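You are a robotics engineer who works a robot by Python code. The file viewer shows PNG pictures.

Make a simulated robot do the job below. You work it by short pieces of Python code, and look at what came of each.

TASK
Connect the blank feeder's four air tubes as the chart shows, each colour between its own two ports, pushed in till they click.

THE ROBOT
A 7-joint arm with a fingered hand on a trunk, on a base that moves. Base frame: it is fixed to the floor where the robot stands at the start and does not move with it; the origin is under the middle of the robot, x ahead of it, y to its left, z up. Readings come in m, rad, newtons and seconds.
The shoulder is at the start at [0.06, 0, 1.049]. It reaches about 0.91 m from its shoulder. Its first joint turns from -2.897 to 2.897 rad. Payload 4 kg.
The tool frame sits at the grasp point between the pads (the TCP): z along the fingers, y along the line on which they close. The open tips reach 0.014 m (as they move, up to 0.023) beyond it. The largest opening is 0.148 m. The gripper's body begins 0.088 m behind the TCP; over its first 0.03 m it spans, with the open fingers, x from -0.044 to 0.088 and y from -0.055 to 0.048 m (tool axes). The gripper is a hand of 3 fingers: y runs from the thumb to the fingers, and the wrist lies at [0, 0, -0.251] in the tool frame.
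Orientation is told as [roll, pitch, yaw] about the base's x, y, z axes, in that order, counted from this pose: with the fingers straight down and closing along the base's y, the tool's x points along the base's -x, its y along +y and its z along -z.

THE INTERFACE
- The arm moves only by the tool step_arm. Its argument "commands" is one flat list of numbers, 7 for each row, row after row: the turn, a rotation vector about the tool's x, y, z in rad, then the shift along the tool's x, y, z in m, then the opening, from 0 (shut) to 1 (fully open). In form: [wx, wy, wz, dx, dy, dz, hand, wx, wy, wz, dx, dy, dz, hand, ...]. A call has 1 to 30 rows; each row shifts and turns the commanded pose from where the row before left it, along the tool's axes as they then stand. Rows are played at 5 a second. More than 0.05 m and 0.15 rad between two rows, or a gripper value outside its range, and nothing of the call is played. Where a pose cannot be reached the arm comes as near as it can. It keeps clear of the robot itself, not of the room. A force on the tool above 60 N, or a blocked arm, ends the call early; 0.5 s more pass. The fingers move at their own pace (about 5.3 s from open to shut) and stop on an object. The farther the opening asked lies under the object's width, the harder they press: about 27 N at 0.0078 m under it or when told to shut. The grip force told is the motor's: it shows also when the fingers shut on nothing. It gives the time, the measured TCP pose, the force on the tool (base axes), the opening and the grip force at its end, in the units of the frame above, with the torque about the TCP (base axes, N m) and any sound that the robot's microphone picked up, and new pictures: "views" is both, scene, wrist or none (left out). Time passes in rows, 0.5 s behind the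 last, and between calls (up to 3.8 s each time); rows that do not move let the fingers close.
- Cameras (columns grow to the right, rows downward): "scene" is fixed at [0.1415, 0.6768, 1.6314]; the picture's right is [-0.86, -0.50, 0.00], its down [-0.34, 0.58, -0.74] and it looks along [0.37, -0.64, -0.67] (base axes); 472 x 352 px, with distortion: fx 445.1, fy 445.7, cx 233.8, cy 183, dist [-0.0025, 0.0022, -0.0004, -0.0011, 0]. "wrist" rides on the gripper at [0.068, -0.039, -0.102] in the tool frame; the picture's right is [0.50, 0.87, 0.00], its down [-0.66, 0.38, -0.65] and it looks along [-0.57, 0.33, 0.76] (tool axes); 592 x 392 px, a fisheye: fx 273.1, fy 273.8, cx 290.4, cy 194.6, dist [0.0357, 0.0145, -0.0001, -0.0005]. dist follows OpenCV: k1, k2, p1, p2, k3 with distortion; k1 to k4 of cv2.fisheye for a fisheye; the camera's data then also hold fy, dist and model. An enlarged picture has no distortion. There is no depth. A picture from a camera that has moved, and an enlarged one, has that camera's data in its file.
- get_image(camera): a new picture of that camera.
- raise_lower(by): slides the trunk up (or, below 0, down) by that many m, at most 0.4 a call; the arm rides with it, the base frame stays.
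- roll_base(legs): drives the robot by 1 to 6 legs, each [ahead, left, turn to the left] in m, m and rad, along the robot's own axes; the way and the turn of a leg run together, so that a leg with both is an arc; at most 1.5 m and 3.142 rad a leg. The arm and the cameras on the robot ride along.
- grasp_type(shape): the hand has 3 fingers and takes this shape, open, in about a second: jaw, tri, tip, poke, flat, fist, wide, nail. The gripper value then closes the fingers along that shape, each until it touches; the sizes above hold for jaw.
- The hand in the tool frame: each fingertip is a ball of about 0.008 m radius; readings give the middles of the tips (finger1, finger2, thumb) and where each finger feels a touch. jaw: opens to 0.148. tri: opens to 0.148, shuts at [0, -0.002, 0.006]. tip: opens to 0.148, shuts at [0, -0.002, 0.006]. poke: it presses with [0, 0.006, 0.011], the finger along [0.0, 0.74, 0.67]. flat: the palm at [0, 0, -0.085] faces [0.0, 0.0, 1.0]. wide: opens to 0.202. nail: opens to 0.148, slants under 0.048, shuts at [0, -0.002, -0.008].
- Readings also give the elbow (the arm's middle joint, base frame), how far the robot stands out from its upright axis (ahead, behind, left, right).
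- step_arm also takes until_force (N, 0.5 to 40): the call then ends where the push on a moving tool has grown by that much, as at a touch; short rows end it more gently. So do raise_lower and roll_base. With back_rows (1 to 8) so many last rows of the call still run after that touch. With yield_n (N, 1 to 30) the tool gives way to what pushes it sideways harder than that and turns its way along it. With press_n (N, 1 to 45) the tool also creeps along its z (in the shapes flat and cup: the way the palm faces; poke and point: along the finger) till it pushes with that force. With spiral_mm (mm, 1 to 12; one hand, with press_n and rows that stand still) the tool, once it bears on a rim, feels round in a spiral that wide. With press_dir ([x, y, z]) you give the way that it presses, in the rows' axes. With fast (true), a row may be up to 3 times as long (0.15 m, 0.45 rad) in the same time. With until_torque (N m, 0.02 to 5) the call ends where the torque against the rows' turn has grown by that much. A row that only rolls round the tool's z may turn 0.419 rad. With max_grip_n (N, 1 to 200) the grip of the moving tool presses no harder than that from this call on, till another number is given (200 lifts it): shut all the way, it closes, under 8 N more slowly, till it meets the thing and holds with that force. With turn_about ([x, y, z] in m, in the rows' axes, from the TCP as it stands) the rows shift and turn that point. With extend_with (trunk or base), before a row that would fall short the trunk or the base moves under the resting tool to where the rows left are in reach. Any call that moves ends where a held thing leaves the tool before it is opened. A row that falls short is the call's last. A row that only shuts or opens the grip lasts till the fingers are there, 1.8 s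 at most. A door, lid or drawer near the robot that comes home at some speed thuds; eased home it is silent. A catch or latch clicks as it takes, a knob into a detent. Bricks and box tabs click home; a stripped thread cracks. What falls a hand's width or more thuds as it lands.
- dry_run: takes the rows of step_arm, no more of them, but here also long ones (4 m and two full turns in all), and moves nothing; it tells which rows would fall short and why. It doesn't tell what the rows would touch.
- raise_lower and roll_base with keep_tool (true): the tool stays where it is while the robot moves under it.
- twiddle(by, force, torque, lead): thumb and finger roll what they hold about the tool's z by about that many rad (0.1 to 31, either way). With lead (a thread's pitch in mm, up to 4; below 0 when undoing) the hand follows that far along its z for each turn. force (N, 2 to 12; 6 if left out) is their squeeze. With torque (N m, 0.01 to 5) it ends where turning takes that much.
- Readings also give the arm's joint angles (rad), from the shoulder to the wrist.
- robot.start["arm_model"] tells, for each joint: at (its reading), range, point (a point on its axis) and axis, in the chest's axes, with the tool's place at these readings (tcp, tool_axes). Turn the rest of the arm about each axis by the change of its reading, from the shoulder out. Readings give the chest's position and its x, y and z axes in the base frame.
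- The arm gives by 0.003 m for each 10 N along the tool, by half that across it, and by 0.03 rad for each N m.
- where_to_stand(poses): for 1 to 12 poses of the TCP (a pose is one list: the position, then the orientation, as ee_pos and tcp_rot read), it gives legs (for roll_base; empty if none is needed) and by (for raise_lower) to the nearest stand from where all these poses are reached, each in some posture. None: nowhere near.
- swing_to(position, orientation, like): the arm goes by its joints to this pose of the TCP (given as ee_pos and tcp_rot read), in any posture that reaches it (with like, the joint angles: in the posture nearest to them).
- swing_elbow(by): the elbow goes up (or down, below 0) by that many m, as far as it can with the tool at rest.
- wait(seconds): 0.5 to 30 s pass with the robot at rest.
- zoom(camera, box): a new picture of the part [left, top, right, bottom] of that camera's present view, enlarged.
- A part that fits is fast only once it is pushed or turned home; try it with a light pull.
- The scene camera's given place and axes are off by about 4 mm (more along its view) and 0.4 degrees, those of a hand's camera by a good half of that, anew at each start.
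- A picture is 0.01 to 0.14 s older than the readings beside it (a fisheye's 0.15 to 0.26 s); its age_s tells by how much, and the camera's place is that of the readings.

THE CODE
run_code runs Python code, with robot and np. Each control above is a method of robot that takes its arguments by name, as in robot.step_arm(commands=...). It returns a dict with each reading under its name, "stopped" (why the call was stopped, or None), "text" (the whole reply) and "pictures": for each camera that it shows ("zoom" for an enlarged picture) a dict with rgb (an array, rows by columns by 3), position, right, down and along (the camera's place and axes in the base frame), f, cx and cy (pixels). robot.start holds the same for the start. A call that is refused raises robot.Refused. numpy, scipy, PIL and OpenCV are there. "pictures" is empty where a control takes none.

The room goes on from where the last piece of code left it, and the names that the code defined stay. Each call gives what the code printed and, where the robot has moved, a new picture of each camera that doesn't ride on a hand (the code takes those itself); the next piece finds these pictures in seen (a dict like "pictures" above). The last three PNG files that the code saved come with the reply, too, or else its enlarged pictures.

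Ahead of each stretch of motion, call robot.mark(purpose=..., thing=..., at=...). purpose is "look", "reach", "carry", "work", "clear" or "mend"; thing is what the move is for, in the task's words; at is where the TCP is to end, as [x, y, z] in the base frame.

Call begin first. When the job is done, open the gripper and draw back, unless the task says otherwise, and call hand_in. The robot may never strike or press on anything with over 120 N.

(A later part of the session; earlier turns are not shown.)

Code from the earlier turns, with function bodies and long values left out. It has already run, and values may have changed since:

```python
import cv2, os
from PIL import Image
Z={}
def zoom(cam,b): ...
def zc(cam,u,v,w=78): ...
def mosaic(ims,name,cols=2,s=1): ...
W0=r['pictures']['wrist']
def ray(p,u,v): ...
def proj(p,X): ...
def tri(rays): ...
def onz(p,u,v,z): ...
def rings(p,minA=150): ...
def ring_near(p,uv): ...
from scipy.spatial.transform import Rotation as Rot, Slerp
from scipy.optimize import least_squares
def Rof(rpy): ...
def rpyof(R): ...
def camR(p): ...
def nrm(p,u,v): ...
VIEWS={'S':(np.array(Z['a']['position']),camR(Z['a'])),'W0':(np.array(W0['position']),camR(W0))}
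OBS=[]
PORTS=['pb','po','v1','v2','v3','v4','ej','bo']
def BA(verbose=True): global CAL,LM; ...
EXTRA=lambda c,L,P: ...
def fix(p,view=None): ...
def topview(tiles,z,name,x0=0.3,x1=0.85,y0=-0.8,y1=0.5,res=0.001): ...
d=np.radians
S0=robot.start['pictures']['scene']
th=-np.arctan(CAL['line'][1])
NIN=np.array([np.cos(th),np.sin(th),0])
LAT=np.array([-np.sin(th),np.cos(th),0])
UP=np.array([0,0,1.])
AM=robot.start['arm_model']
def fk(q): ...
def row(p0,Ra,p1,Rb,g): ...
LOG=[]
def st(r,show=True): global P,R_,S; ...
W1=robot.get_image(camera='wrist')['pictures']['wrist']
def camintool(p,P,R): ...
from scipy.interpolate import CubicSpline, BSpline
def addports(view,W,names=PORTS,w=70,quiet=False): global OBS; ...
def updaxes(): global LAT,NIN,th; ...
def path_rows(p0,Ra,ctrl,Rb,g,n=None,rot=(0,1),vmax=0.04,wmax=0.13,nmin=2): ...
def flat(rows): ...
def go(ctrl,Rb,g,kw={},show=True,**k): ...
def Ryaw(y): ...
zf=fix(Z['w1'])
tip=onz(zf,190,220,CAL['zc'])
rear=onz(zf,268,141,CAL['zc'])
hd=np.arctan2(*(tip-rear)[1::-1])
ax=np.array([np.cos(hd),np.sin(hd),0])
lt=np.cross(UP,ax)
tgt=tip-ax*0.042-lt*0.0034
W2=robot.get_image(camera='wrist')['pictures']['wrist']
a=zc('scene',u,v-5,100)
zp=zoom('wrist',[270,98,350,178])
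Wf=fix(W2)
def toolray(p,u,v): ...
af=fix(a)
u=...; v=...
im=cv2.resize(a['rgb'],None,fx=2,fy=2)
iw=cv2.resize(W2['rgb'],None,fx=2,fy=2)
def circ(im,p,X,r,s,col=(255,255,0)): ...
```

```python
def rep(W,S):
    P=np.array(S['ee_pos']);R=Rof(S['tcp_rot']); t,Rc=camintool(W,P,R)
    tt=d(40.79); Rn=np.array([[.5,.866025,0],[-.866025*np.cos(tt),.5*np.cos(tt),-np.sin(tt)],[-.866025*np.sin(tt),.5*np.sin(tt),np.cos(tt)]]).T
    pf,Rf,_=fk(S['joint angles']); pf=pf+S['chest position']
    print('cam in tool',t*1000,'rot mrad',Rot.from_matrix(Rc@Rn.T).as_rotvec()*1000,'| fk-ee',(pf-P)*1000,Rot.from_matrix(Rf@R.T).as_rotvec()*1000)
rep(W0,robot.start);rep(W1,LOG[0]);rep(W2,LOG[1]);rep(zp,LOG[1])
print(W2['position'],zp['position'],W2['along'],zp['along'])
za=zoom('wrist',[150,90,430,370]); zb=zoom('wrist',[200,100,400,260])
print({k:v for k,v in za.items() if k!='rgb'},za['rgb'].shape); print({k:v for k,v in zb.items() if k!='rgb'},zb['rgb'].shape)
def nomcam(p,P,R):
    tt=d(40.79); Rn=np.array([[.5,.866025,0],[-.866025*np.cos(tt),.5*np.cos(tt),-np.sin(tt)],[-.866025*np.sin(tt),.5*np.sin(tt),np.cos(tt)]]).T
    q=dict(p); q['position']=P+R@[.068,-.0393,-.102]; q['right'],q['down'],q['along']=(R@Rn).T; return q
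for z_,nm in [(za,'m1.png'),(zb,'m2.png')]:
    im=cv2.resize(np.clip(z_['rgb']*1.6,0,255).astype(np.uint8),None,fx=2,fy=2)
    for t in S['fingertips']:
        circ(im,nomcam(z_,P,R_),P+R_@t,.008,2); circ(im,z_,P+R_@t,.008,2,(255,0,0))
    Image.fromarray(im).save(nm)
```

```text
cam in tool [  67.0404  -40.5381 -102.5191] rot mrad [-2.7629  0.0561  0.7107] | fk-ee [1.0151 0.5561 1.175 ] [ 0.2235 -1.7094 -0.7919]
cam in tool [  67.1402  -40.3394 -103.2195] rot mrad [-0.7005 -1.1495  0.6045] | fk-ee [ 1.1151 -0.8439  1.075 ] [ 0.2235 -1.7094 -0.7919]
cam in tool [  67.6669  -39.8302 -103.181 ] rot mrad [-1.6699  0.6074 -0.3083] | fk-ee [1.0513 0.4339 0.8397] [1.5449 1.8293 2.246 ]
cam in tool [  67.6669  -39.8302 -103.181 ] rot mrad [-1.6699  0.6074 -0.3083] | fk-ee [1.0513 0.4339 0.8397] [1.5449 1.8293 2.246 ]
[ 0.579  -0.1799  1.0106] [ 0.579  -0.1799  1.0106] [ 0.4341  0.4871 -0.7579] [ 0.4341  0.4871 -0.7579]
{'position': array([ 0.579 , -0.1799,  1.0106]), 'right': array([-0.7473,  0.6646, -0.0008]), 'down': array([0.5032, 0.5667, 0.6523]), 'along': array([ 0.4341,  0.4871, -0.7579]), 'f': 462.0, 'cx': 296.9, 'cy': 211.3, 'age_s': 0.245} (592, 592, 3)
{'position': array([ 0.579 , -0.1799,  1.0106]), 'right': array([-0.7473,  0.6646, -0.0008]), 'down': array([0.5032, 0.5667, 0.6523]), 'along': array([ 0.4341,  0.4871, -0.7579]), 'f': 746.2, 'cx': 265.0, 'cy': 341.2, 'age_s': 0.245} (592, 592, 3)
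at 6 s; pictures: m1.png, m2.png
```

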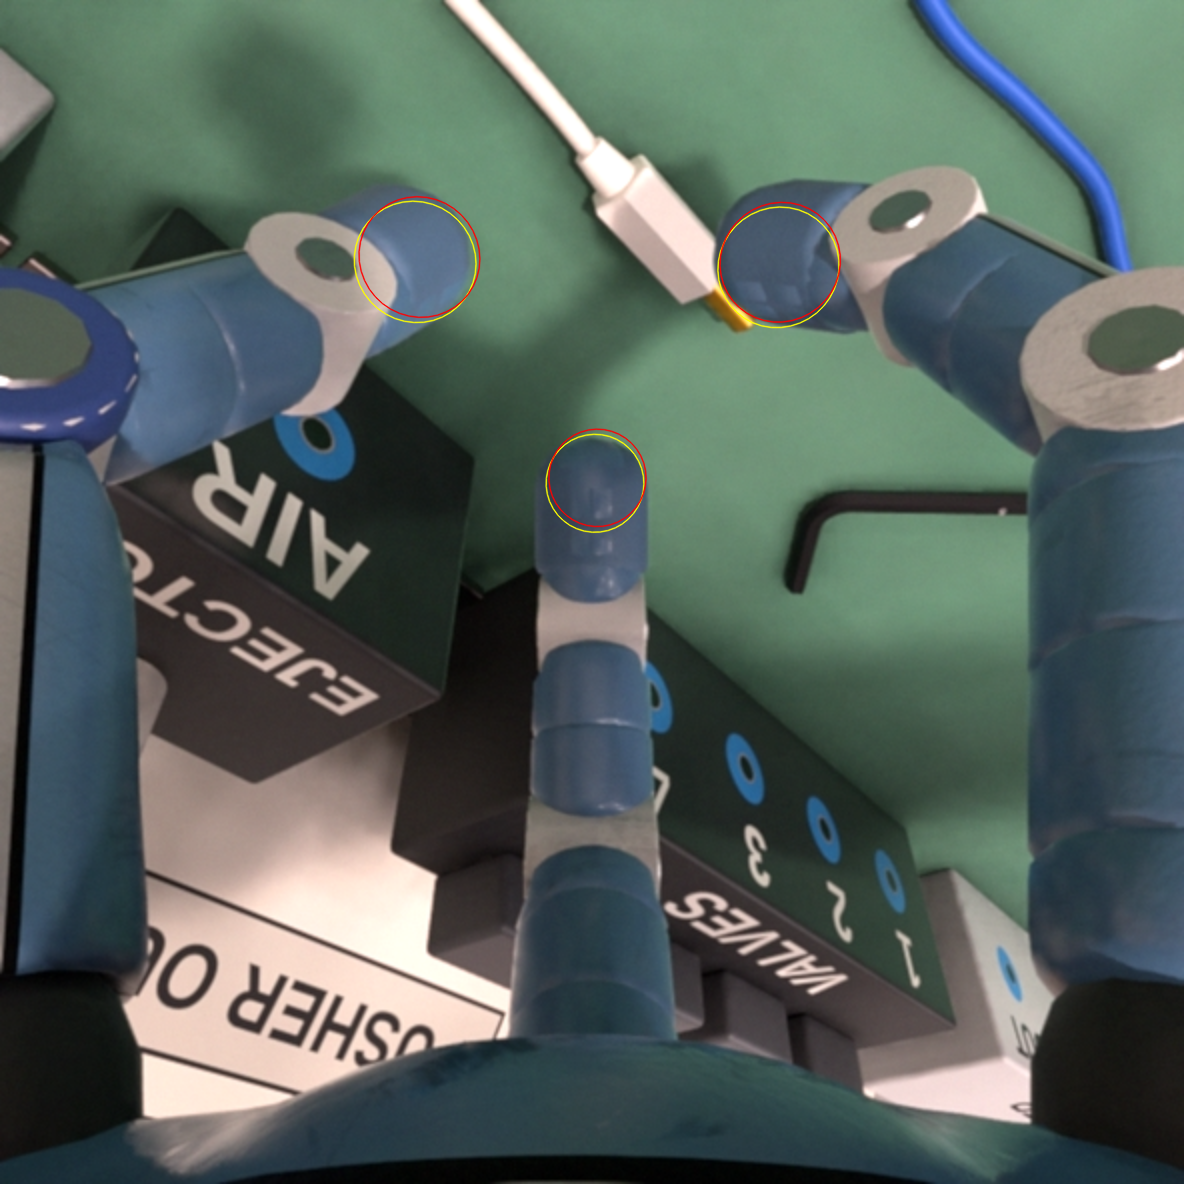

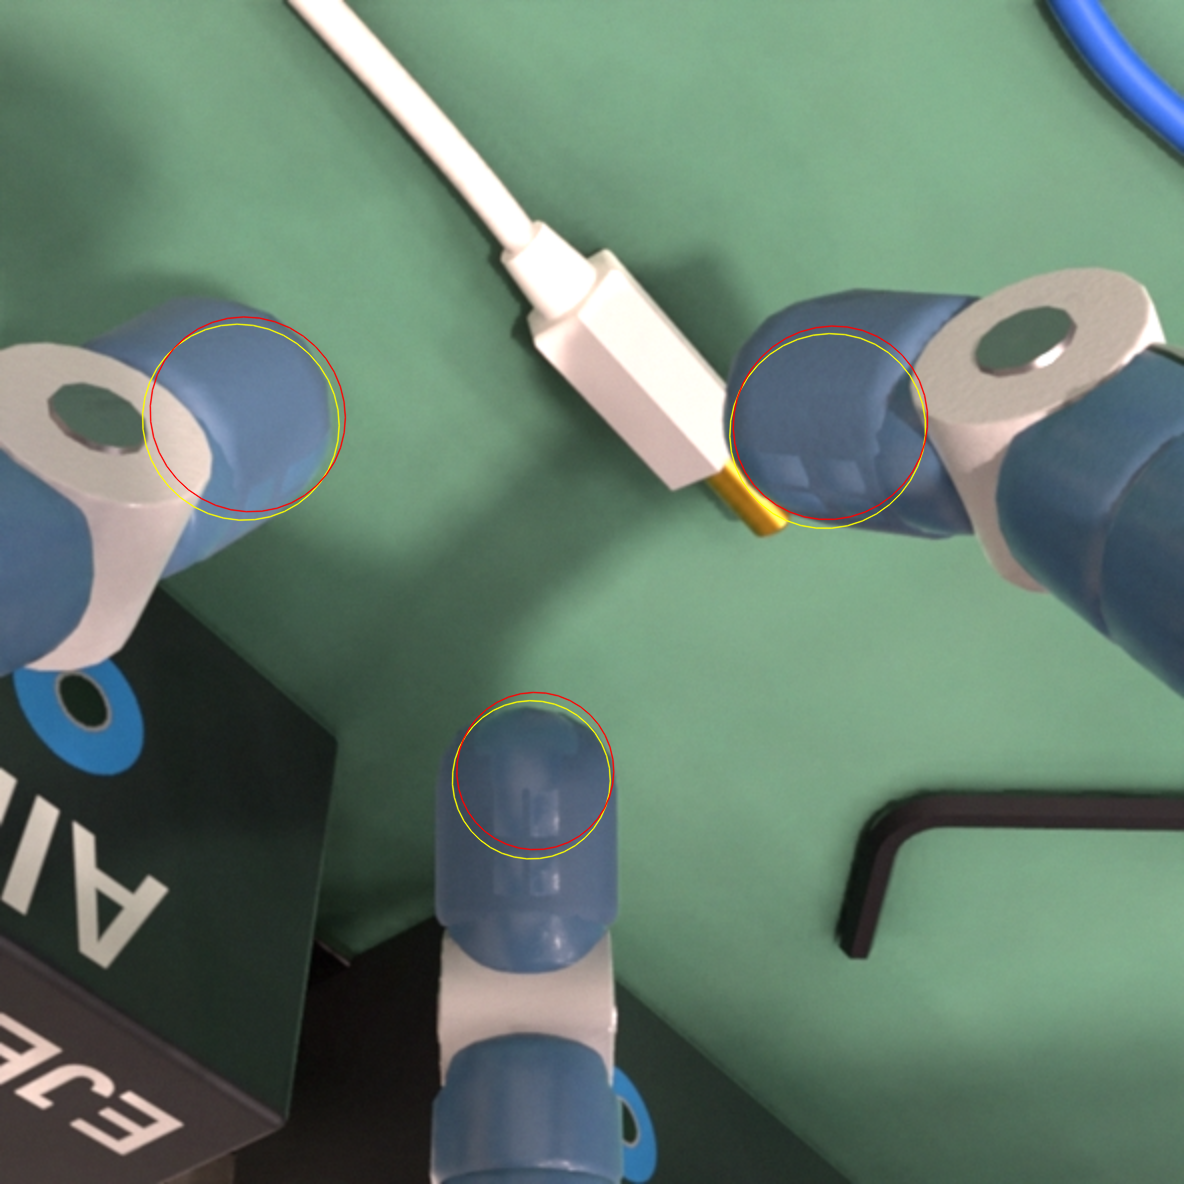

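```python
def frame(hd):
    f=np.array([np.cos(hd),np.sin(hd),0]); return f,np.cross(UP,f)
def Rgrasp(hd,az,beta=d(54)):
    f,l=frame(hd); z=np.sin(beta)*f-np.cos(beta)*UP; e=np.cos(beta)*f+np.sin(beta)*UP
    et=np.array([np.cos(az),np.sin(az),0]); zt=np.array([0,0,1.])
    return np.array([e,np.cross(z,e),z]).T@np.array([et,np.cross(zt,et),zt])
RNG=np.array(AM['range'])
def ik(p,R,q0,chest,w=1e-3):
    def f(q):
        a,b,_=fk(q); return np.r_[a+chest-p,0.3*Rot.from_matrix(b@R.T).as_rotvec(),w*(q-q0)]
    s=least_squares(f,np.clip(q0,RNG[:,0]+1e-3,RNG[:,1]-1e-3),bounds=RNG.T); return s.x,np.linalg.norm(s.fun[:6])
seq=[('w1',[0.628,-0.115,0.875],88),('po',[0.70,0.229,0.895],-4.5),('w2',[0.62,-0.35,0.875],-92),('v4',[0.685,-0.016,0.895],-4.5),('b1',[0.575,0.375,0.875],90),('v3',[0.69,0.03,0.895],-4.5),('b2',[0.57,-0.2,0.875],-90),('bo',[0.667,-0.238,0.895],-4.5),('y1',[0.53,0.18,0.875],85),('pb',[0.712,0.348,0.895],-4.5),('y2',[0.5,-0.2,0.875],-95),('v2',[0.69,0.076,0.895],-4.5),('r1',[0.48,0.1,0.875],85),('v1',[0.695,0.122,0.895],-4.5),('r2',[0.43,-0.38,0.875],-100),('ej',[0.675,-0.127,0.895],-4.5)]
chest=np.array(S['chest position'])
for az in [30,-90]:
    print('top finger at',az); q=np.array(S['joint angles']); p0,Ra=P,R_; rows=[]
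    for n,p,h in seq:
        Rb=Rgrasp(d(h),d(az)); p=np.array(p); sl=Slerp([0,1],Rot.from_matrix([Ra,Rb])); em=0
        for t in np.linspace(0,1,13)[1:]:
            q,e=ik(p0+(p-p0)*t+UP*.1*np.sin(np.pi*t),sl(t).as_matrix(),q,chest); em=max(em,e)
        rows.append(row(p0,Ra,p,Rb,.2)); p0,Ra=p,Rb
        print(n,np.round(q,2),'err %.4f'%em,'elbow',np.round(fk(q)[2][3]+chest,2),'wrist',np.round(fk(q)[2][5]+chest,2))
    print(robot.dry_run(commands=flat(rows[:7]))['text'])
```

```text
top finger at 30
w1 [ 0.46  1.03 -0.41  1.28  0.96  1.73 -1.59] err 0.0000 elbow [ 0.45 -0.1   1.19] wrist [ 0.62 -0.32  1.02]
po [-1.44  0.93 -1.1   2.17  2.86  0.28 -0.85] err 0.0000 elbow [0.25 0.32 1.24] wrist [0.5  0.24 1.04]
w2 [-0.24  1.08 -0.97  1.71  2.86 -0.37 -0.48] err 0.0000 elbow [0.49 0.09 1.19] wrist [ 0.63 -0.15  1.02]
v4 [-0.83  0.85 -1.14  2.4   2.55  0.91 -1.08] err 0.0000 elbow [0.38 0.22 1.26] wrist [ 0.48 -0.    1.04]
b1 [-0.99  0.88 -0.86  2.02  1.81  1.42 -1.45] err 0.0000 elbow [0.36 0.26 1.24] wrist [0.57 0.17 1.02]
v3 [-0.99  0.88 -1.17  2.4   2.62  0.82 -1.  ] err 0.0000 elbow [0.35 0.26 1.25] wrist [0.49 0.05 1.04]
b2 [-0.73  1.01 -1.07  2.09  2.86 -0.37 -0.29] err 0.0000 elbow [0.42 0.22 1.21] wrist [0.57 0.   1.02]
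bo [-0.08  0.92 -1.06  2.1   2.18  1.21 -1.13] err 0.0000 elbow [0.46 0.04 1.24] wrist [ 0.46 -0.22  1.04]
y1 [-0.57  0.78 -0.9   2.29  1.5   1.55 -1.83] err 0.0000 elbow [0.41 0.16 1.27] wrist [ 0.51 -0.02  1.02]
pb [-1.49  1.   -1.01  1.85  2.86 -0.05 -0.73] err 0.0000 elbow [0.24 0.34 1.22] wrist [0.51 0.36 1.04]
y2 [-0.8   0.99 -1.13  2.28  2.86 -0.32 -0.23] err 0.0000 elbow [0.41 0.24 1.22] wrist [0.52 0.   1.02]
v2 [-1.2   1.02 -1.27  2.39  2.6   0.78 -0.76] err 0.0000 elbow [0.32 0.31 1.22] wrist [0.49 0.09 1.04]
r1 [-0.44  0.91 -1.08  2.35  1.34  1.75 -2.08] err 0.0000 elbow [0.44 0.14 1.24] wrist [ 0.46 -0.1   1.02]
v1 [-1.33  1.06 -1.28  2.34  2.59  0.66 -0.64] err 0.0000 elbow [0.29 0.33 1.21] wrist [0.49 0.14 1.04]
r2 [-0.24  1.04 -1.14  2.19  2.68  0.   -0.32] err 0.0000 elbow [0.48 0.09 1.21] wrist [ 0.47 -0.18  1.02]
ej [-0.47  0.92 -1.17  2.31  2.35  1.14 -1.09] err 0.0000 elbow [0.44 0.15 1.24] wrist [ 0.47 -0.11  1.04]
every row is in reach
fingertips at the last pose, as now bent (base frame): [[0.571, -0.221, 0.894], [0.547, -0.196, 0.861], [0.595, -0.196, 0.86]]
top finger at -90
w1 [ 1.04  2.06  2.56  2.1  -1.27  2.01 -3.  ] err 0.2888 elbow [ 0.35 -0.21  0.92] wrist [ 0.5  -0.13  1.2 ]
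po [ 0.38  1.01  1.18  2.17 -2.25  1.29 -1.02] err 0.2435 elbow [ 0.46 -0.03  1.22] wrist [0.5  0.24 1.04]
w2 [ 1.06  1.07  0.95  1.71 -1.92  1.47 -0.89] err 0.0000 elbow [ 0.35 -0.2   1.19] wrist [ 0.63 -0.15  1.02]
v4 [ 1.22  1.    1.26  2.4  -2.57  0.88 -1.25] err 0.0000 elbow [ 0.31 -0.21  1.22] wrist [ 0.48 -0.    1.04]
b1 [ 0.5   1.02  1.05  2.01 -2.79 -0.27 -1.76] err 0.0000 elbow [ 0.46 -0.07  1.21] wrist [0.57 0.17 1.02]
v3 [ 1.05  0.94  1.22  2.4  -2.53  0.95 -1.13] err 0.0000 elbow [ 0.35 -0.18  1.24] wrist [0.49 0.05 1.04]
b2 [ 0.92  0.95  1.    2.1  -1.75  1.62 -0.52] err 0.0000 elbow [ 0.38 -0.16  1.23] wrist [0.57 0.   1.02]
bo [ 1.65  1.01  1.15  2.1  -2.6   0.24 -1.59] err 0.0000 elbow [ 0.19 -0.25  1.22] wrist [ 0.46 -0.22  1.04]
y1 [ 1.13  0.95  1.09  2.29 -2.86 -0.46 -1.96] err 0.0000 elbow [ 0.33 -0.19  1.23] wrist [ 0.51 -0.02  1.02]
pb [-0.01  1.04  1.06  1.85 -2.1   1.31 -1.05] err 0.0000 elbow [0.48 0.08 1.2 ] wrist [0.51 0.36 1.04]
y2 [ 0.93  0.8   0.92  2.28 -1.65  1.53 -0.36] err 0.0000 elbow [ 0.36 -0.14  1.27] wrist [0.52 0.   1.02]
v2 [ 0.85  0.86  1.15  2.39 -2.47  1.   -0.99] err 0.0000 elbow [ 0.38 -0.13  1.26] wrist [0.49 0.09 1.04]
r1 [ 1.39  0.86  1.03  2.35 -2.86 -0.65 -2.15] err 0.0000 elbow [ 0.26 -0.21  1.25] wrist [ 0.46 -0.1   1.02]
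v1 [ 0.77  1.06  1.28  2.34 -2.4   1.21 -1.14] err 0.0000 elbow [ 0.42 -0.13  1.2 ] wrist [0.49 0.14 1.04]
r2 [ 1.61  1.06  1.15  2.19 -2.08  1.59 -0.76] err 0.0000 elbow [ 0.2  -0.25  1.2 ] wrist [ 0.47 -0.18  1.02]
ej [ 1.57  1.17  1.34  2.31 -2.5   0.66 -1.66] err 0.0000 elbow [ 0.22 -0.26  1.17] wrist [ 0.47 -0.11  1.04]
would fall short: row 1, 2 (row 1: joint 2, 7 at its end (1 is at the shoulder); short by 0.015 m and 1.257 rad; another posture of the arm reaches the last pose; with extend_with the robot looks for a place from which the rows are in reach)
fingertips at the last pose, as now bent (base frame): [[0.547, -0.196, 0.86], [0.595, -0.196, 0.86], [0.571, -0.221, 0.894]]
at 6 s; pictures: scene
```

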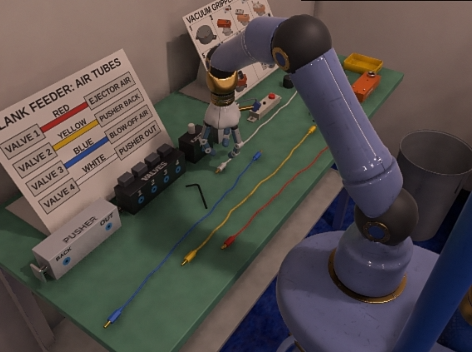

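```python
tt=d(40.79); RN=np.array([[.5,.866025,0],[-.866025*np.cos(tt),.5*np.cos(tt),-np.sin(tt)],[-.866025*np.sin(tt),.5*np.sin(tt),np.cos(tt)]]).T
TN=np.array([.068,-.0393,-.1023])
def EXTRA(c,L,Pv):
    o=TN+RN@c['M'][:3]; R=RN@Rot.from_rotvec(c['M'][3:]).as_matrix()
    a=R.T@(np.array([-.024,.01386,.006])-o); b=R.T@(np.array([-.031,.0179,-.085])-o); n0=RN.T@(np.array([-.024,.01386,.006])-TN)
    return [(a[0]/a[2]+.0027)/.001,(b[0]/b[2]+.0008)/.002,(a[1]/a[2]-n0[1]/n0[2])/.005]
BA(); updaxes()
zpf=fix(zp,'W2'); zsf=fix(Z['w1'])
def hexv(c,f,l,u,k,s,R): return c+f*s+R*(np.cos(d(60*k))*l+np.sin(d(60*k))*u)
obs=[(zpf,2,[(1,0,523,366),(2,0,427,482),(3,0,316,552),(0,0,503,315),(2,1,784,877),(3,1,667,923)])]
def res(x):
    f,l=frame(x[2]); c=np.array([x[0],x[1],CAL['zt']+x[3]*.866]); r=[]
    for p,s,pts in obs:
        for k,e,u,v in pts: r+=list(proj(p,hexv(c,f,l,UP,k,e*x[4],x[3]))-[(u+.5)/s-.5,(v+.5)/s-.5])
    r+=list(proj(zpf,c+f*(x[4]+x[5]))-[922/2,1010/2]); r+=list(proj(zpf,c-f*x[6])-[279/2,288/2])
    return r
s=least_squares(res,[.628,-.122,1.55,.008,.028,.015,.008]); print(s.x*1000,np.degrees(s.x[2]),s.fun)
dep=(np.array([*s.x[:2],.856])-zpf['position'])@zpf['along']; print('mm/px2',dep/zpf['f']/2*1000)
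```

```text
cost 18.110230845999325 140
S [ 0.0012  0.0006 -0.0075  0.0037  0.0043 -0.006 ]
M [ 0.0004  0.0006  0.0003  0.0044 -0.0003  0.0025]
zt 0.8489882177550542
zp 0.8780033086083731
zc 0.8563267631576537
ztop 0.9127901878897342
line [0.7074 0.0782]
W0 [-0.     -0.0001  0.      0.0017 -0.0006 -0.002 ]
W1 [-0.     -0.0003  0.0002  0.0025  0.0003 -0.0003]
W2 [-0.0001  0.0005 -0.0002 -0.0045 -0.0005  0.003 ]
sd [0.0025 0.0025 0.0032 0.0022 0.0022 0.0025 0.0003 0.0008 0.0018 0.0019 0.0017 0.002  0.0017 0.0016 0.0016 0.0017 0.0011 0.0024]
pb [0.7346 0.348  0.878 ]
po [0.7252 0.2281 0.878 ]
v1 [0.7169 0.1219 0.878 ]
v2 [0.7133 0.0759 0.878 ]
v3 [0.7097 0.0299 0.878 ]
v4 [ 0.7061 -0.0162  0.878 ]
ej [ 0.6974 -0.1274  0.878 ]
bo [ 0.6888 -0.2378  0.878 ]
[ 625.8696 -118.1618 1539.4028    5.9855   27.7697   12.8815    8.7035] 88.20128571881328 [-17.5114  28.4213 -23.36    11.4785   5.4019 -31.0528  17.0617   6.4253 -15.6671  19.0078  12.8903 -16.6944  10.6894  -9.4385  12.2373 -10.8053]
mm/px2 0.043976786437948306
at 6 s; pictures: none, as the robot has not moved
```

```python
obs=[(zpf,2,[(0,0,523,366),(1,0,427,482),(2,0,316,552),(-1,0,506,318),(1,1,784,877),(2,1,667,923)])]
s=least_squares(res,[.628,-.122,1.55,.008,.028,.015,.008]); print(s.x*1000,np.degrees(s.x[2]),s.fun)
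def BA(verbose=True,sf=0.004,line=.0002):
    global CAL,LM,BAR
    names=sorted({o[1] for o in OBS}); wv=[v for v in VIEWS if v!='S' and any(o[0]==v for o in OBS)]
    X0=[]
    for n in names:
        rs=[(VIEWS[o[0]][0],VIEWS[o[0]][1]@o[2]) for o in OBS if o[1]==n]
        X0.append(LM[n] if n in LM else tri(rs)[0])
    def unpack(x):
        c=dict(S=x[:6],M=x[6:12],zt=x[12],zp=x[13],zc=x[14],ztop=x[15],line=x[16:18],foc=x[18:20])
        for i,v in enumerate(wv): c[v]=x[20+6*i:26+6*i]
        L=dict(zip(names,x[20+6*len(wv):].reshape(-1,3))); return c,L
    def res(x):
        c,L=unpack(x); r=[c['S'][:3]/[.003,.003,.006],c['S'][3:]/.005,c['M'][:3]/.002,c['M'][3:]/.003,c['foc']/sf]
        P={}
        for v in ['S']+wv:
            o,R=VIEWS[v]; d=c['S'] if v=='S' else c['M']+c[v]
            P[v]=(o+R@d[:3],R@Rot.from_rotvec(d[3:]).as_matrix())
            if v!='S': r+= [c[v][:3]/.0006,c[v][3:]/.002]
        BAR.clear()
        for v,n,u,s in OBS:
            o,R=P[v]; d=R.T@(L[n]-o); k=1+c['foc'][0 if v=='S' else 1]; d=d*[k,k,1]; e=(d/np.linalg.norm(d)-u); r.append(e/s); BAR.append((v,n,e))
        for n in names:
            if n in PORTS: r.append([(L[n][2]-c['zp'])/.0001,(L[n][0]-c['line'][0]-c['line'][1]*L[n][1])/line])
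            elif n.endswith('tip'): r.append([(L[n][2]-c['zc'])/.0005])
            elif '_c' in n: r.append([(L[n][2]-c['zt'])/.0005])
            elif '_t' in n: r.append([(L[n][2]-c['ztop'])/.0005])
        r.append(EXTRA(c,L,P))
        return np.concatenate([np.ravel(a) for a in r])
    x0=np.r_[CAL['S'],CAL['M'],CAL['zt'],CAL['zp'],CAL['zc'],CAL['ztop'],CAL['line'],0,0,np.ravel([CAL.get(v,np.zeros(6)) for v in wv]),np.ravel(X0)]
    s=least_squares(res,x0,x_scale=0.001,loss='soft_l1',f_scale=2,max_nfev=25); res(s.x); CAL,LM=unpack(s.x)
    if verbose:
        print('cost',s.cost,len(s.fun)-len(x0)); 
        for k in CAL: print(k,CAL[k])
BAR=[]
BA(sf=0.02)
for v,n,e in BAR:
    if n in PORTS: print(v,n,np.round(e*1000,2))
BA(sf=1e-5)
```

```text
[ 627.8019 -118.2557 1524.9894    7.1256   25.0721   15.4563    8.9177] 87.37545399443879 [  0.8955  -8.0055  18.9904  -9.3621   9.6739   3.4604 -25.2339   9.4341   6.9122 -13.073    2.4673   5.1605 -10.0729   8.7504  -5.5717   4.8401]
cost 13.567341588936657 140
S [ 0.0012 -0.0003 -0.0003  0.0029  0.0039 -0.0048]
M [ 0.0004  0.0004  0.0004  0.0023 -0.0001  0.0028]
zt 0.8491210576124312
zp 0.8780697208058914
zc 0.8563614672741812
ztop 0.9128078215148305
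line [0.7076 0.0795]
foc [-0.0048  0.0043]
W0 [ 0.     -0.0001 -0.      0.0019 -0.0008 -0.002 ]
W1 [-0.0001 -0.0004  0.0001  0.0029  0.0003 -0.0002]
W2 [-0.0001  0.0006 -0.0001 -0.0049 -0.0005  0.003 ]
S pb [-0.   -0.04  0.01]
S po [ 0.   -0.01  0.  ]
S v1 [ 0.02 -0.    0.01]
S v2 [-0.    0.03 -0.  ]
S v3 [0.01 0.02 0.  ]
S v4 [-0.03  0.02 -0.  ]
S ej [ 0.01 -0.06 -0.  ]
S bo [-0.04  0.02  0.  ]
W0 pb [ 0.01 -0.03  0.01]
W0 po [ 0.03 -0.07  0.02]
W0 v1 [ 0.07 -0.04  0.01]
W0 v4 [0.08 0.01 0.  ]
W0 ej [ 0.09  0.08 -0.  ]
W0 bo [-0.21 -0.07 -0.07]
W1 pb [ 0.14  0.07 -0.08]
W1 po [ 0.02 -0.02 -0.  ]
W1 v1 [-0.01  0.01 -0.  ]
W1 v2 [-0.09 -0.1   0.03]
W1 v4 [-0.17 -0.14  0.02]
W1 ej [-0.01 -0.09  0.01]
W1 bo [0.12 0.12 0.04]
W2 v1 [-0.03  0.05 -0.02]
W2 v2 [-0.03  0.1  -0.04]
W2 v3 [-0.06  0.06 -0.01]
W2 bo [ 0.06 -0.06  0.03]
cost 14.684543873554396 140
S [ 0.0013  0.0005 -0.0078  0.0036  0.0042 -0.0058]
M [ 0.0004  0.0005  0.0004  0.0035 -0.0001  0.0024]
zt 0.849085826916596
zp 0.8780975798892219
zc 0.8563719253747053
ztop 0.9128915393904407
line [0.7074 0.0784]
foc [-0.  0.]
W0 [ 0.     -0.0001  0.0001  0.0023 -0.0008 -0.0021]
W1 [-0.     -0.0003  0.0003  0.003   0.0002 -0.0003]
W2 [-0.0001  0.0005 -0.0003 -0.0044 -0.0006  0.0029]
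at 6 s; pictures: none, as the robot has not moved
```

```python
BA(False); updaxes(); zpf=fix(zp,'W2')
obs=[(zpf,2,[(0,0,523,366),(1,0,427,482),(2,0,316,552),(-1,0,506,318),(1,1,784,877),(2,1,667,923)])]
def res(x):
    f,l=frame(x[2]); c=np.array([x[0],x[1],CAL['zc']]); r=[]
    for p,s,pts in obs:
        for k,e,u,v in pts: r+=list(proj(p,hexv(c,f,l,UP,k+x[7],e*x[4],x[3]))-[(u+.5)/s-.5,(v+.5)/s-.5])
    r+=list(proj(zpf,c+f*(x[4]+x[5]))-[922/2,1010/2]); r+=list(proj(zpf,c-f*x[6])-[279/2,288/2])
    return r
s=least_squares(res,[.628,-.122,1.55,.008,.028,.015,.008,.5]); print(s.x*1000,np.degrees(s.x[2]),s.fun)
u,v=proj(fix(S0),[0.575,0.39,0.857]); a=zc('scene',u,v,36); mosaic([np.clip(a['rgb']*1.5,0,255).astype(np.uint8)],'m1.png',1,2)
```

```text
[ 626.733  -118.7332 1540.402     6.7999   25.5546   14.6627    8.6407  349.8526] 88.25853088098592 [ 0.9406  0.8323  2.1684  2.9884  0.218  -2.047  -3.6191 -1.7644 -1.0278  0.6526 -0.2904  0.5504  0.9961 -0.8895  0.5219 -0.4661]
at 6 s; pictures: m1.png
```

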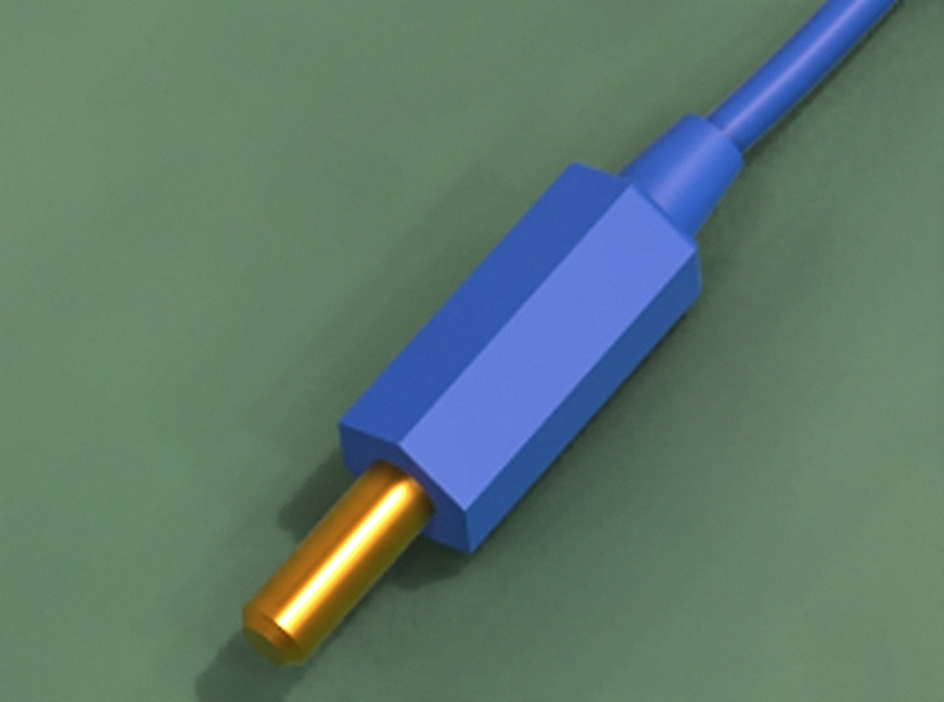

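```python
af=fix(a); zb1=a
def hv(k,A,B,H): return [(A,B),(0,H),(-A,B),(-A,-B),(0,-H),(A,-B)][k%6]
sets=[(af,[(2,1,340,422),(1,1,400,441),(0,1,467,510),(-1,1,469,553),(3,1,343,461),(2,0,571,165),(1,0,630,184),(0,0,697,250),(-1,0,701,289)],(268,641),(713,144)),(zpf,obs[0][2],(922,1010),(279,288))]
for p,pts,tp,rl in sets:
    def res(x):
        f,l=frame(x[2]); c=np.array([x[0],x[1],CAL['zc']]); r=[]
        for k,e,u,v in pts:
            y,z=hv(k,*x[3:6]); r+=list(proj(p,c+f*e*x[6]+l*y+UP*z)-[(u+.5)/2-.5,(v+.5)/2-.5])
        r+=list(proj(p,c+f*(x[6]+x[7]))-np.array(tp)/2); r+=list(proj(p,c-f*x[8])-np.array(rl)/2)
        return r
    c0=onz(p,*np.array(rl)/2,CAL['zc'])
    s=least_squares(res,[*c0[:2],1.55,.007,.0035,.007,.028,.015,.008]); print(s.x*1000,np.degrees(s.x[2]),np.round(s.fun,1))
```

```text
[ 571.5623  375.5021 1550.1396    6.3841    2.6757    5.8451   25.1933   14.6708    8.3365] 88.81645489611988 [-2.5  1.7 -4.1  1.1 -1.3 -1.5  4.1 -3.8  2.7  1.5 -0.8  2.4 -1.9  0.9  0.3 -0.8  4.1 -0.9 -1.1 -1.   0.6  0.5]
[ 626.602  -118.5282 1545.5078    5.9995    2.7344    4.7217   26.3878   13.5635    8.8471] 88.5510759978825 [ 0.4  5.3 -5.4  0.1 -3.2 -4.8  6.   1.4 -3.6  0.8  1.4  1.2  3.5 -3.2  1.3 -1.2]
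at 6 s; pictures: none, as the robot has not moved
```

```python
from scipy.ndimage import map_coordinates, gaussian_filter, gaussian_filter1d
DIM=np.array([.0063,.0028,.0056,.026,.0143,.0028,.0085]) # A,B,H,L,Ls,rs,Lr
def finger_caps(tips):
    caps=[]
    for i,t in enumerate(tips):
        t=np.array(t); az=d([30,150,-90][i]); er=np.array([np.cos(az),np.sin(az),0]); dr=t@er-.0278; Zt=np.array([0,0,1.])
        k1=er*((.043,.041)[i==2]+.78*dr)+Zt*(-.010,-.016)[i==2]; k2=er*((.054,.059)[i==2]+.25*dr)+Zt*(-.042,-.044)[i==2]; k3=er*.036+Zt*-.087
        caps+=[(t,k1,.009),(k1,k2,.0095),(k2,k3,.0105)]
    return caps
def hand_spheres(tips):
    sp=[(a+(b-a)*t,r if not(j%3==0 and t==0) else .008) for j,(a,b,r) in enumerate(finger_caps(tips)) for t in np.linspace(0,1,9)]
    return sp
def occluded(o,X,sph,mar=.001):
    if not len(sph): return np.zeros(len(X),bool)
    C=np.array([c for c,r in sph]); Rr=np.array([r for c,r in sph])+mar
    D=X-o; Ln=np.linalg.norm(D,axis=1); D=D/Ln[:,None]; t=np.clip(D@(C-o).T,0,Ln[:,None])
    return (np.linalg.norm(o+D[:,None]*t[...,None]-C[None],axis=2)<Rr).any(1)
def model_pts(o,dim):
    A,B,H,L,Ls,rs,Lr=dim; V=[np.array([0,*hv(k,A,B,H)]) for k in range(7)]; ex=np.array([1.,0,0]); X=[];T=[];Wt=[]
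    for k in range(6):
        for t in np.linspace(.1,.95,12): X.append(V[k]+ex*L*t);T.append(ex);Wt.append(1)
        for t in (.25,.42,.58,.75):
            e=V[k+1]-V[k]; X.append(V[k]+e*t+ex*L);T.append(e/np.linalg.norm(e));Wt.append(1.5)
            X.append((V[k]+e*t)*.97+ex*.0003);T.append(e/np.linalg.norm(e));Wt.append(.6)
    ph=np.arctan2(o[2],o[1]); al=np.arccos(rs/np.hypot(o[1],o[2]))
    for sg in (1,-1):
        n=np.array([0,np.cos(ph+sg*al),np.sin(ph+sg*al)])
        for t in np.linspace(.08,.88,12): X.append(ex*(L+Ls*t)+n*rs);T.append(ex);Wt.append(1.3)
    front=o[0]>L+Ls
    for t in np.linspace(-1,1,7):
        an=ph+t+(np.pi if front else 0); n=np.array([0,np.cos(an),np.sin(an)]); tg=np.array([0,-np.sin(an),np.cos(an)])
        vw=o-ex*(L+Ls); usetip=front or (vw@n+vw[0]>0)
        X.append(ex*(L+Ls)+n*(rs-.0008) if usetip else ex*(L+Ls-.0008)+n*rs);T.append(tg);Wt.append(1.5)
    X=np.array(X);T=np.array(T)
    N=[ex,-ex]+[np.cross(V[k+1]-V[k],ex) for k in range(6)]; N=[n/np.linalg.norm(n) for n in N]; c=np.array([L,0]+[N[2+k]@V[k] for k in range(6)]); N=np.array(N)
    D=o-X; D/=np.linalg.norm(D,axis=1)[:,None]; Q=X[:,None]+D[:,None]*np.linspace(.0008,.03,60)[None,:,None]
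    hid=((Q@N.T-c)<-.00012).all(2).any(1)
    rq=np.hypot(Q[...,1],Q[...,2]); hid|=((rq<rs-.0002)&(Q[...,0]>L)&(Q[...,0]<L+Ls-.001)).any(1)|((rq<.004)&(Q[...,0]<0)&(Q[...,0]>-Lr)).any(1)
    return X,T,np.array(Wt),~hid
def pj(p,X):
    D=X-p['position']; w=D@p['along']; return np.stack([p['cx']+p['f']*(D@p['right'])/w,p['cy']+p['f']*(D@p['down'])/w],-1)
def samp(im,uv): return np.stack([map_coordinates(im[...,c],[uv[...,1],uv[...,0]],order=1,mode='nearest') for c in range(3)],-1)
def vis_pts(p,c,R,dim,sph):
    X,T,Wt,vis=model_pts(R.T@(p['position']-c),dim); Xw=c+X@R.T; uv=pj(p,Xw); tg=pj(p,Xw+T@R.T*1e-4)-uv; tg/=np.linalg.norm(tg,axis=1)[:,None]; n=np.stack([-tg[:,1],tg[:,0]],1)
    h,w=p['rgb'].shape[:2]; vis&=~occluded(p['position'],Xw,sph)&(uv[:,0]>3)&(uv[:,0]<w-4)&(uv[:,1]>3)&(uv[:,1]<h-4)
    return X,uv,tg,n,Wt,vis
def coarse(p,c,R,sph,rng=.005,angs=(-8,-4,0,4,8),axis=None):
    ppm=p['f']/((c-p['position'])@p['along']); sg=max(1,.0003*ppm); im=gaussian_filter(np.sqrt(p['rgb'].astype(float))*16,(sg,sg,0)); gy,gx=np.gradient(im,axis=(0,1)); best=(-1,)
    g=np.arange(-rng,rng+1e-9,.0004)*ppm; sh=np.stack(np.meshgrid(g,g),-1).reshape(-1,2); h,w=im.shape[:2]
    for an in angs:
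        Rn=Rot.from_rotvec((UP if axis is None else axis)*d(an)).as_matrix()@R; m=np.array([.022,0,0]); cn=c+R@m-Rn@m
        X,uv,tg,n,Wt,vis=vis_pts(p,cn,Rn,DIM,sph); U=np.round(uv[vis][None]+sh[:,None]).astype(int); i=np.clip(U[...,1],0,h-1); j=np.clip(U[...,0],0,w-1)
        gn=np.linalg.norm(gx[i,j]*n[vis,0][None,:,None]+gy[i,j]*n[vis,1][None,:,None],axis=2)*sg; gt=np.linalg.norm(gx[i,j]*tg[vis,0][None,:,None]+gy[i,j]*tg[vis,1][None,:,None],axis=2)*sg
        sc=(np.tanh(np.maximum(gn-gt,0)/12)*Wt[vis]**2).sum(1)/(Wt[vis]**2).sum(); k=sc.argmax()
        if sc[k]>best[0]: best=(sc[k],cn,Rn,sh[k])
    sc,cn,Rn,s_=best; mid=cn+Rn@m; o,dd=ray(p,*(pj(p,mid)+s_)); nn=UP if axis is None else axis
    return o+dd*((mid-o)@nn)/(dd@nn)-Rn@m,Rn,sc
def fitplug(ps,c0,R0_,sph=[],prior=None,sig=(.01,.01,.0005,.03,.03,.3),fitdim=False,ranges=(.001,.0007,.0005,.0004,.0003)):
    cp,Rp=prior if prior else (c0,R0_); piv=np.array([.008,0,0])
    def pose(x):
        R=Rp@Rot.from_rotvec(x[3:6]).as_matrix(); return cp+Rp@(piv+x[:3])-R@piv,R
    x=np.r_[Rp.T@(c0+R0_@piv-cp)-piv,Rot.from_matrix(Rp.T@R0_).as_rotvec(),np.zeros(7 if fitdim else 0)]
    ims=[gaussian_filter(np.sqrt(p['rgb'].astype(float))*16,(.9,.9,0)) for p in ps]
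    for rg in ranges:
        c,R=pose(x); M=[]; dim=DIM+(x[6:] if fitdim else 0)
        for p,im in zip(ps,ims):
            X,uv,tg,n,Wt,vis=vis_pts(p,c,R,dim,sph); ppm=p['f']/((c-p['position'])@p['along']); r=max(2.,rg*ppm); ts=np.arange(-r-1,r+1.01,.25)
            U=uv[:,None,None]+n[:,None,None]*ts[None,:,None,None]+tg[:,None,None]*(np.linspace(-1,1,5)*.0004*ppm)[None,None,:,None]
            G=np.linalg.norm(np.gradient(samp(im,U).mean(2),.25,axis=1),axis=2); G=gaussian_filter1d(G,2,axis=1)
            pk=np.zeros_like(G); pk[:,1:-1]=G[:,1:-1]*((G[:,1:-1]>=G[:,:-2])&(G[:,1:-1]>G[:,2:])); k=(np.sqrt(pk)*np.exp(-.5*(ts/r)**2)).argmax(1); gm=pk[np.arange(len(k)),k]
            ok=vis&(gm>1.5); M.append((p,X,ok,(uv+n*ts[k][:,None])[ok],n[ok],Wt[ok]*np.minimum(1,gm[ok]/6)/max(.7,.00015*ppm),R.T@(p['position']-c),vis.sum()))
        def res(x):
            c,R=pose(x); r=[]
            for p,X,ok,tgt,n,w,o,_ in M:
                if fitdim: X=model_pts(o,DIM+x[6:])[0]
                e=((pj(p,c+X[ok]@R.T)-tgt)*n).sum(1)*w; r.append(np.sign(e)*np.sqrt(np.log1p(e*e))*.6)
            return np.concatenate(r+[x[:6]/sig]+([x[6:]/.001] if fitdim else []))
        s=least_squares(res,x,x_scale=.001); x=s.x
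    c,R=pose(x); sd=np.sqrt(np.diag(np.linalg.pinv(s.jac.T@s.jac)))
    return c,R,dict(n=[(int(m[2].sum()),int(m[7])) for m in M],rms=round(float(np.sqrt(np.mean(s.fun**2))/.6),2),dx=np.round(x[:6]*1000,1),sd=np.round(sd[:6]*1000,1),**({'dim':(DIM+x[6:])*1000} if fitdim else {}))
def overlay(p,c,R,sph=[],s=1.5):
    im=cv2.resize(np.clip(p['rgb']*1.4,0,255).astype(np.uint8),None,fx=s,fy=s,interpolation=cv2.INTER_CUBIC); X,uv,tg,n,Wt,vis=vis_pts(p,c,R,DIM,sph)
    for q in (uv[vis]+.5)*s-.5: cv2.circle(im,tuple(np.round(q*16).astype(int).tolist()),20,(0,255,255),-1,cv2.LINE_AA,4)
    return im
def Rplug(hd): f,l=frame(hd); return np.array([f,l,UP]).T
def hdg(R): return np.arctan2(R[1,0],R[0,0])
def desc(c,R): return 'rear %s tip %s heading %.1f pitch(up) %.1f roll %.1f'%(c,c+R[:,0]*(DIM[3]+DIM[4]),np.degrees(hdg(R)),np.degrees(np.arcsin(R[2,0])),np.degrees(np.arcsin(R[2,1])))
def wsph(): return [(P+R_@c,r) for c,r in hand_spheres(S['fingertips'])]
c,R,i=fitplug([af],np.array([.5716,.3755,CAL['zc']]),Rplug(1.55),fitdim=True,sig=(.01,.01,.0005,.01,.01,.3)); print(desc(c,R),i); o1=overlay(af,c,R,s=1.9)
c,R,i=fitplug([zpf],np.array([.6266,-.1185,CAL['zc']]),Rplug(1.545),wsph(),fitdim=True,sig=(.01,.01,.0005,.01,.01,.3)); print(desc(c,R),i); o2=overlay(zpf,c,R,wsph())
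mosaic([o1,o2],'m1.png')
```

```text
rear [0.5716 0.3755 0.8564] tip [0.5724 0.4158 0.8564] heading 88.8 pitch(up) -0.0 roll -0.0 {'n': [(92, 111)], 'rms': 0.81, 'dx': array([-0.,  0., -0., -0.,  0.,  0.]), 'sd': array([0.3, 0.3, 0.5, 9.7, 9.5, 7.3]), 'dim': array([ 6.3,  2.8,  5.6, 26. , 14.3,  2.8,  8.5])}
rear [ 0.6266 -0.1185  0.8564] tip [ 0.6276 -0.0782  0.8564] heading 88.5 pitch(up) -0.0 roll -0.0 {'n': [(53, 80)], 'rms': 0.64, 'dx': array([-0.,  0., -0., -0.,  0., -0.]), 'sd': array([ 0.4,  0.2,  0.5,  9.9,  9.8, 11.2]), 'dim': array([ 6.3,  2.8,  5.6, 26. , 14.3,  2.8,  8.5])}
at 6 s; pictures: m1.png
```

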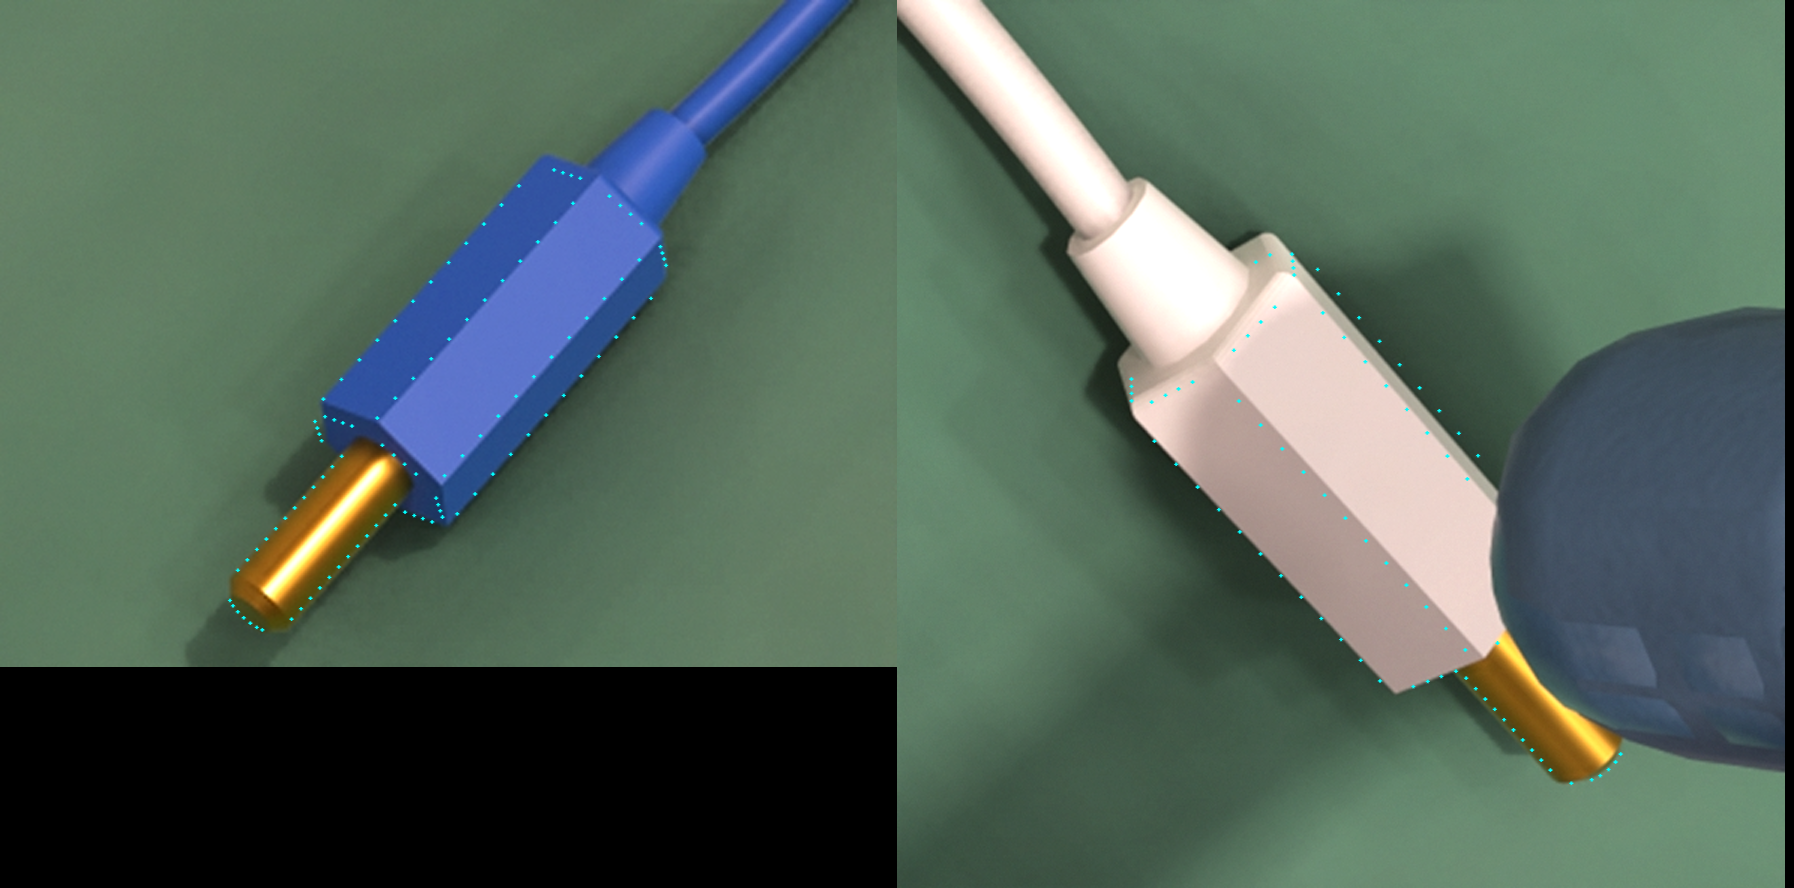

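```python
import scipy.optimize as so
def least_squares(f,x0,**k):
    x0=np.array(x0,float)
    if np.linalg.norm(x0)<.5 and 'bounds' not in k:
        s=so.least_squares(lambda y:f(y-.05),x0+.05,**k); s.x=s.x-.05; return s
    return so.least_squares(f,x0,**k)
DIM=np.array([.006,.0033,.0066,.026,.0143,.0026,.0085])
Rr=Rot.from_rotvec([d(-8),0,0]).as_matrix()
c,R,i=fitplug([af],np.array([.5716,.3752,CAL['zc']]),Rplug(1.55)@Rr,fitdim=True,sig=(.01,.01,.0002,.3,.01,.3)); print(desc(c,R),i); o1=overlay(af,c,R,s=1.9)
c,R,i=fitplug([zpf],np.array([.6267,-.1188,CAL['zc']]),Rplug(1.542)@Rr,wsph(),fitdim=True,sig=(.01,.01,.0002,.3,.01,.3)); print(desc(c,R),i); o2=overlay(zpf,c,R,wsph())
c,R,i=fitplug([zpf,fix(Z['w1'])],c,R,[],fitdim=True,sig=(.01,.01,.003,.3,.1,.3)); print(desc(c,R),i)
mosaic([o1,o2],'m1.png')
```

```text
rear [0.5718 0.375  0.8564] tip [0.5722 0.4153 0.8563] heading 89.4 pitch(up) -0.1 roll -8.9 {'n': [(111, 111)], 'rms': 0.38, 'dx': array([ -0.2,  -0.2,   0. , -15.1,   0.7,  11.2]), 'sd': array([ 0.2,  0.1,  0.2, 15.2,  8.4,  4.1]), 'dim': array([ 6.0737,  3.5299,  7.0791, 25.9608, 14.8089,  2.9739,  8.5   ])}
rear [ 0.6267 -0.1196  0.8564] tip [ 0.6278 -0.0793  0.8564] heading 88.5 pitch(up) 0.1 roll -8.1 {'n': [(79, 81)], 'rms': 0.33, 'dx': array([-0.8, -0. ,  0. , -2.5, -1.5,  2.3]), 'sd': array([ 0.2,  0.1,  0.2, 16.1,  9.7,  5.3]), 'dim': array([ 6.1202,  3.2098,  6.5042, 26.562 , 14.4444,  2.7898,  8.5   ])}
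rear [ 0.6272 -0.1191  0.8549] tip [ 0.6281 -0.0788  0.8551] heading 88.7 pitch(up) 0.3 roll -8.5 {'n': [(87, 104), (110, 111)], 'rms': 0.39, 'dx': array([ 0.6, -0.2, -1.5, -5.8, -4.4,  2.8]), 'sd': array([0.2, 0.1, 0.2, 9.6, 7.3, 3.1]), 'dim': array([ 6.1489,  3.5093,  6.9535, 26.547 , 14.7097,  2.8841,  8.5   ])}
at 6 s; pictures: m1.png
```

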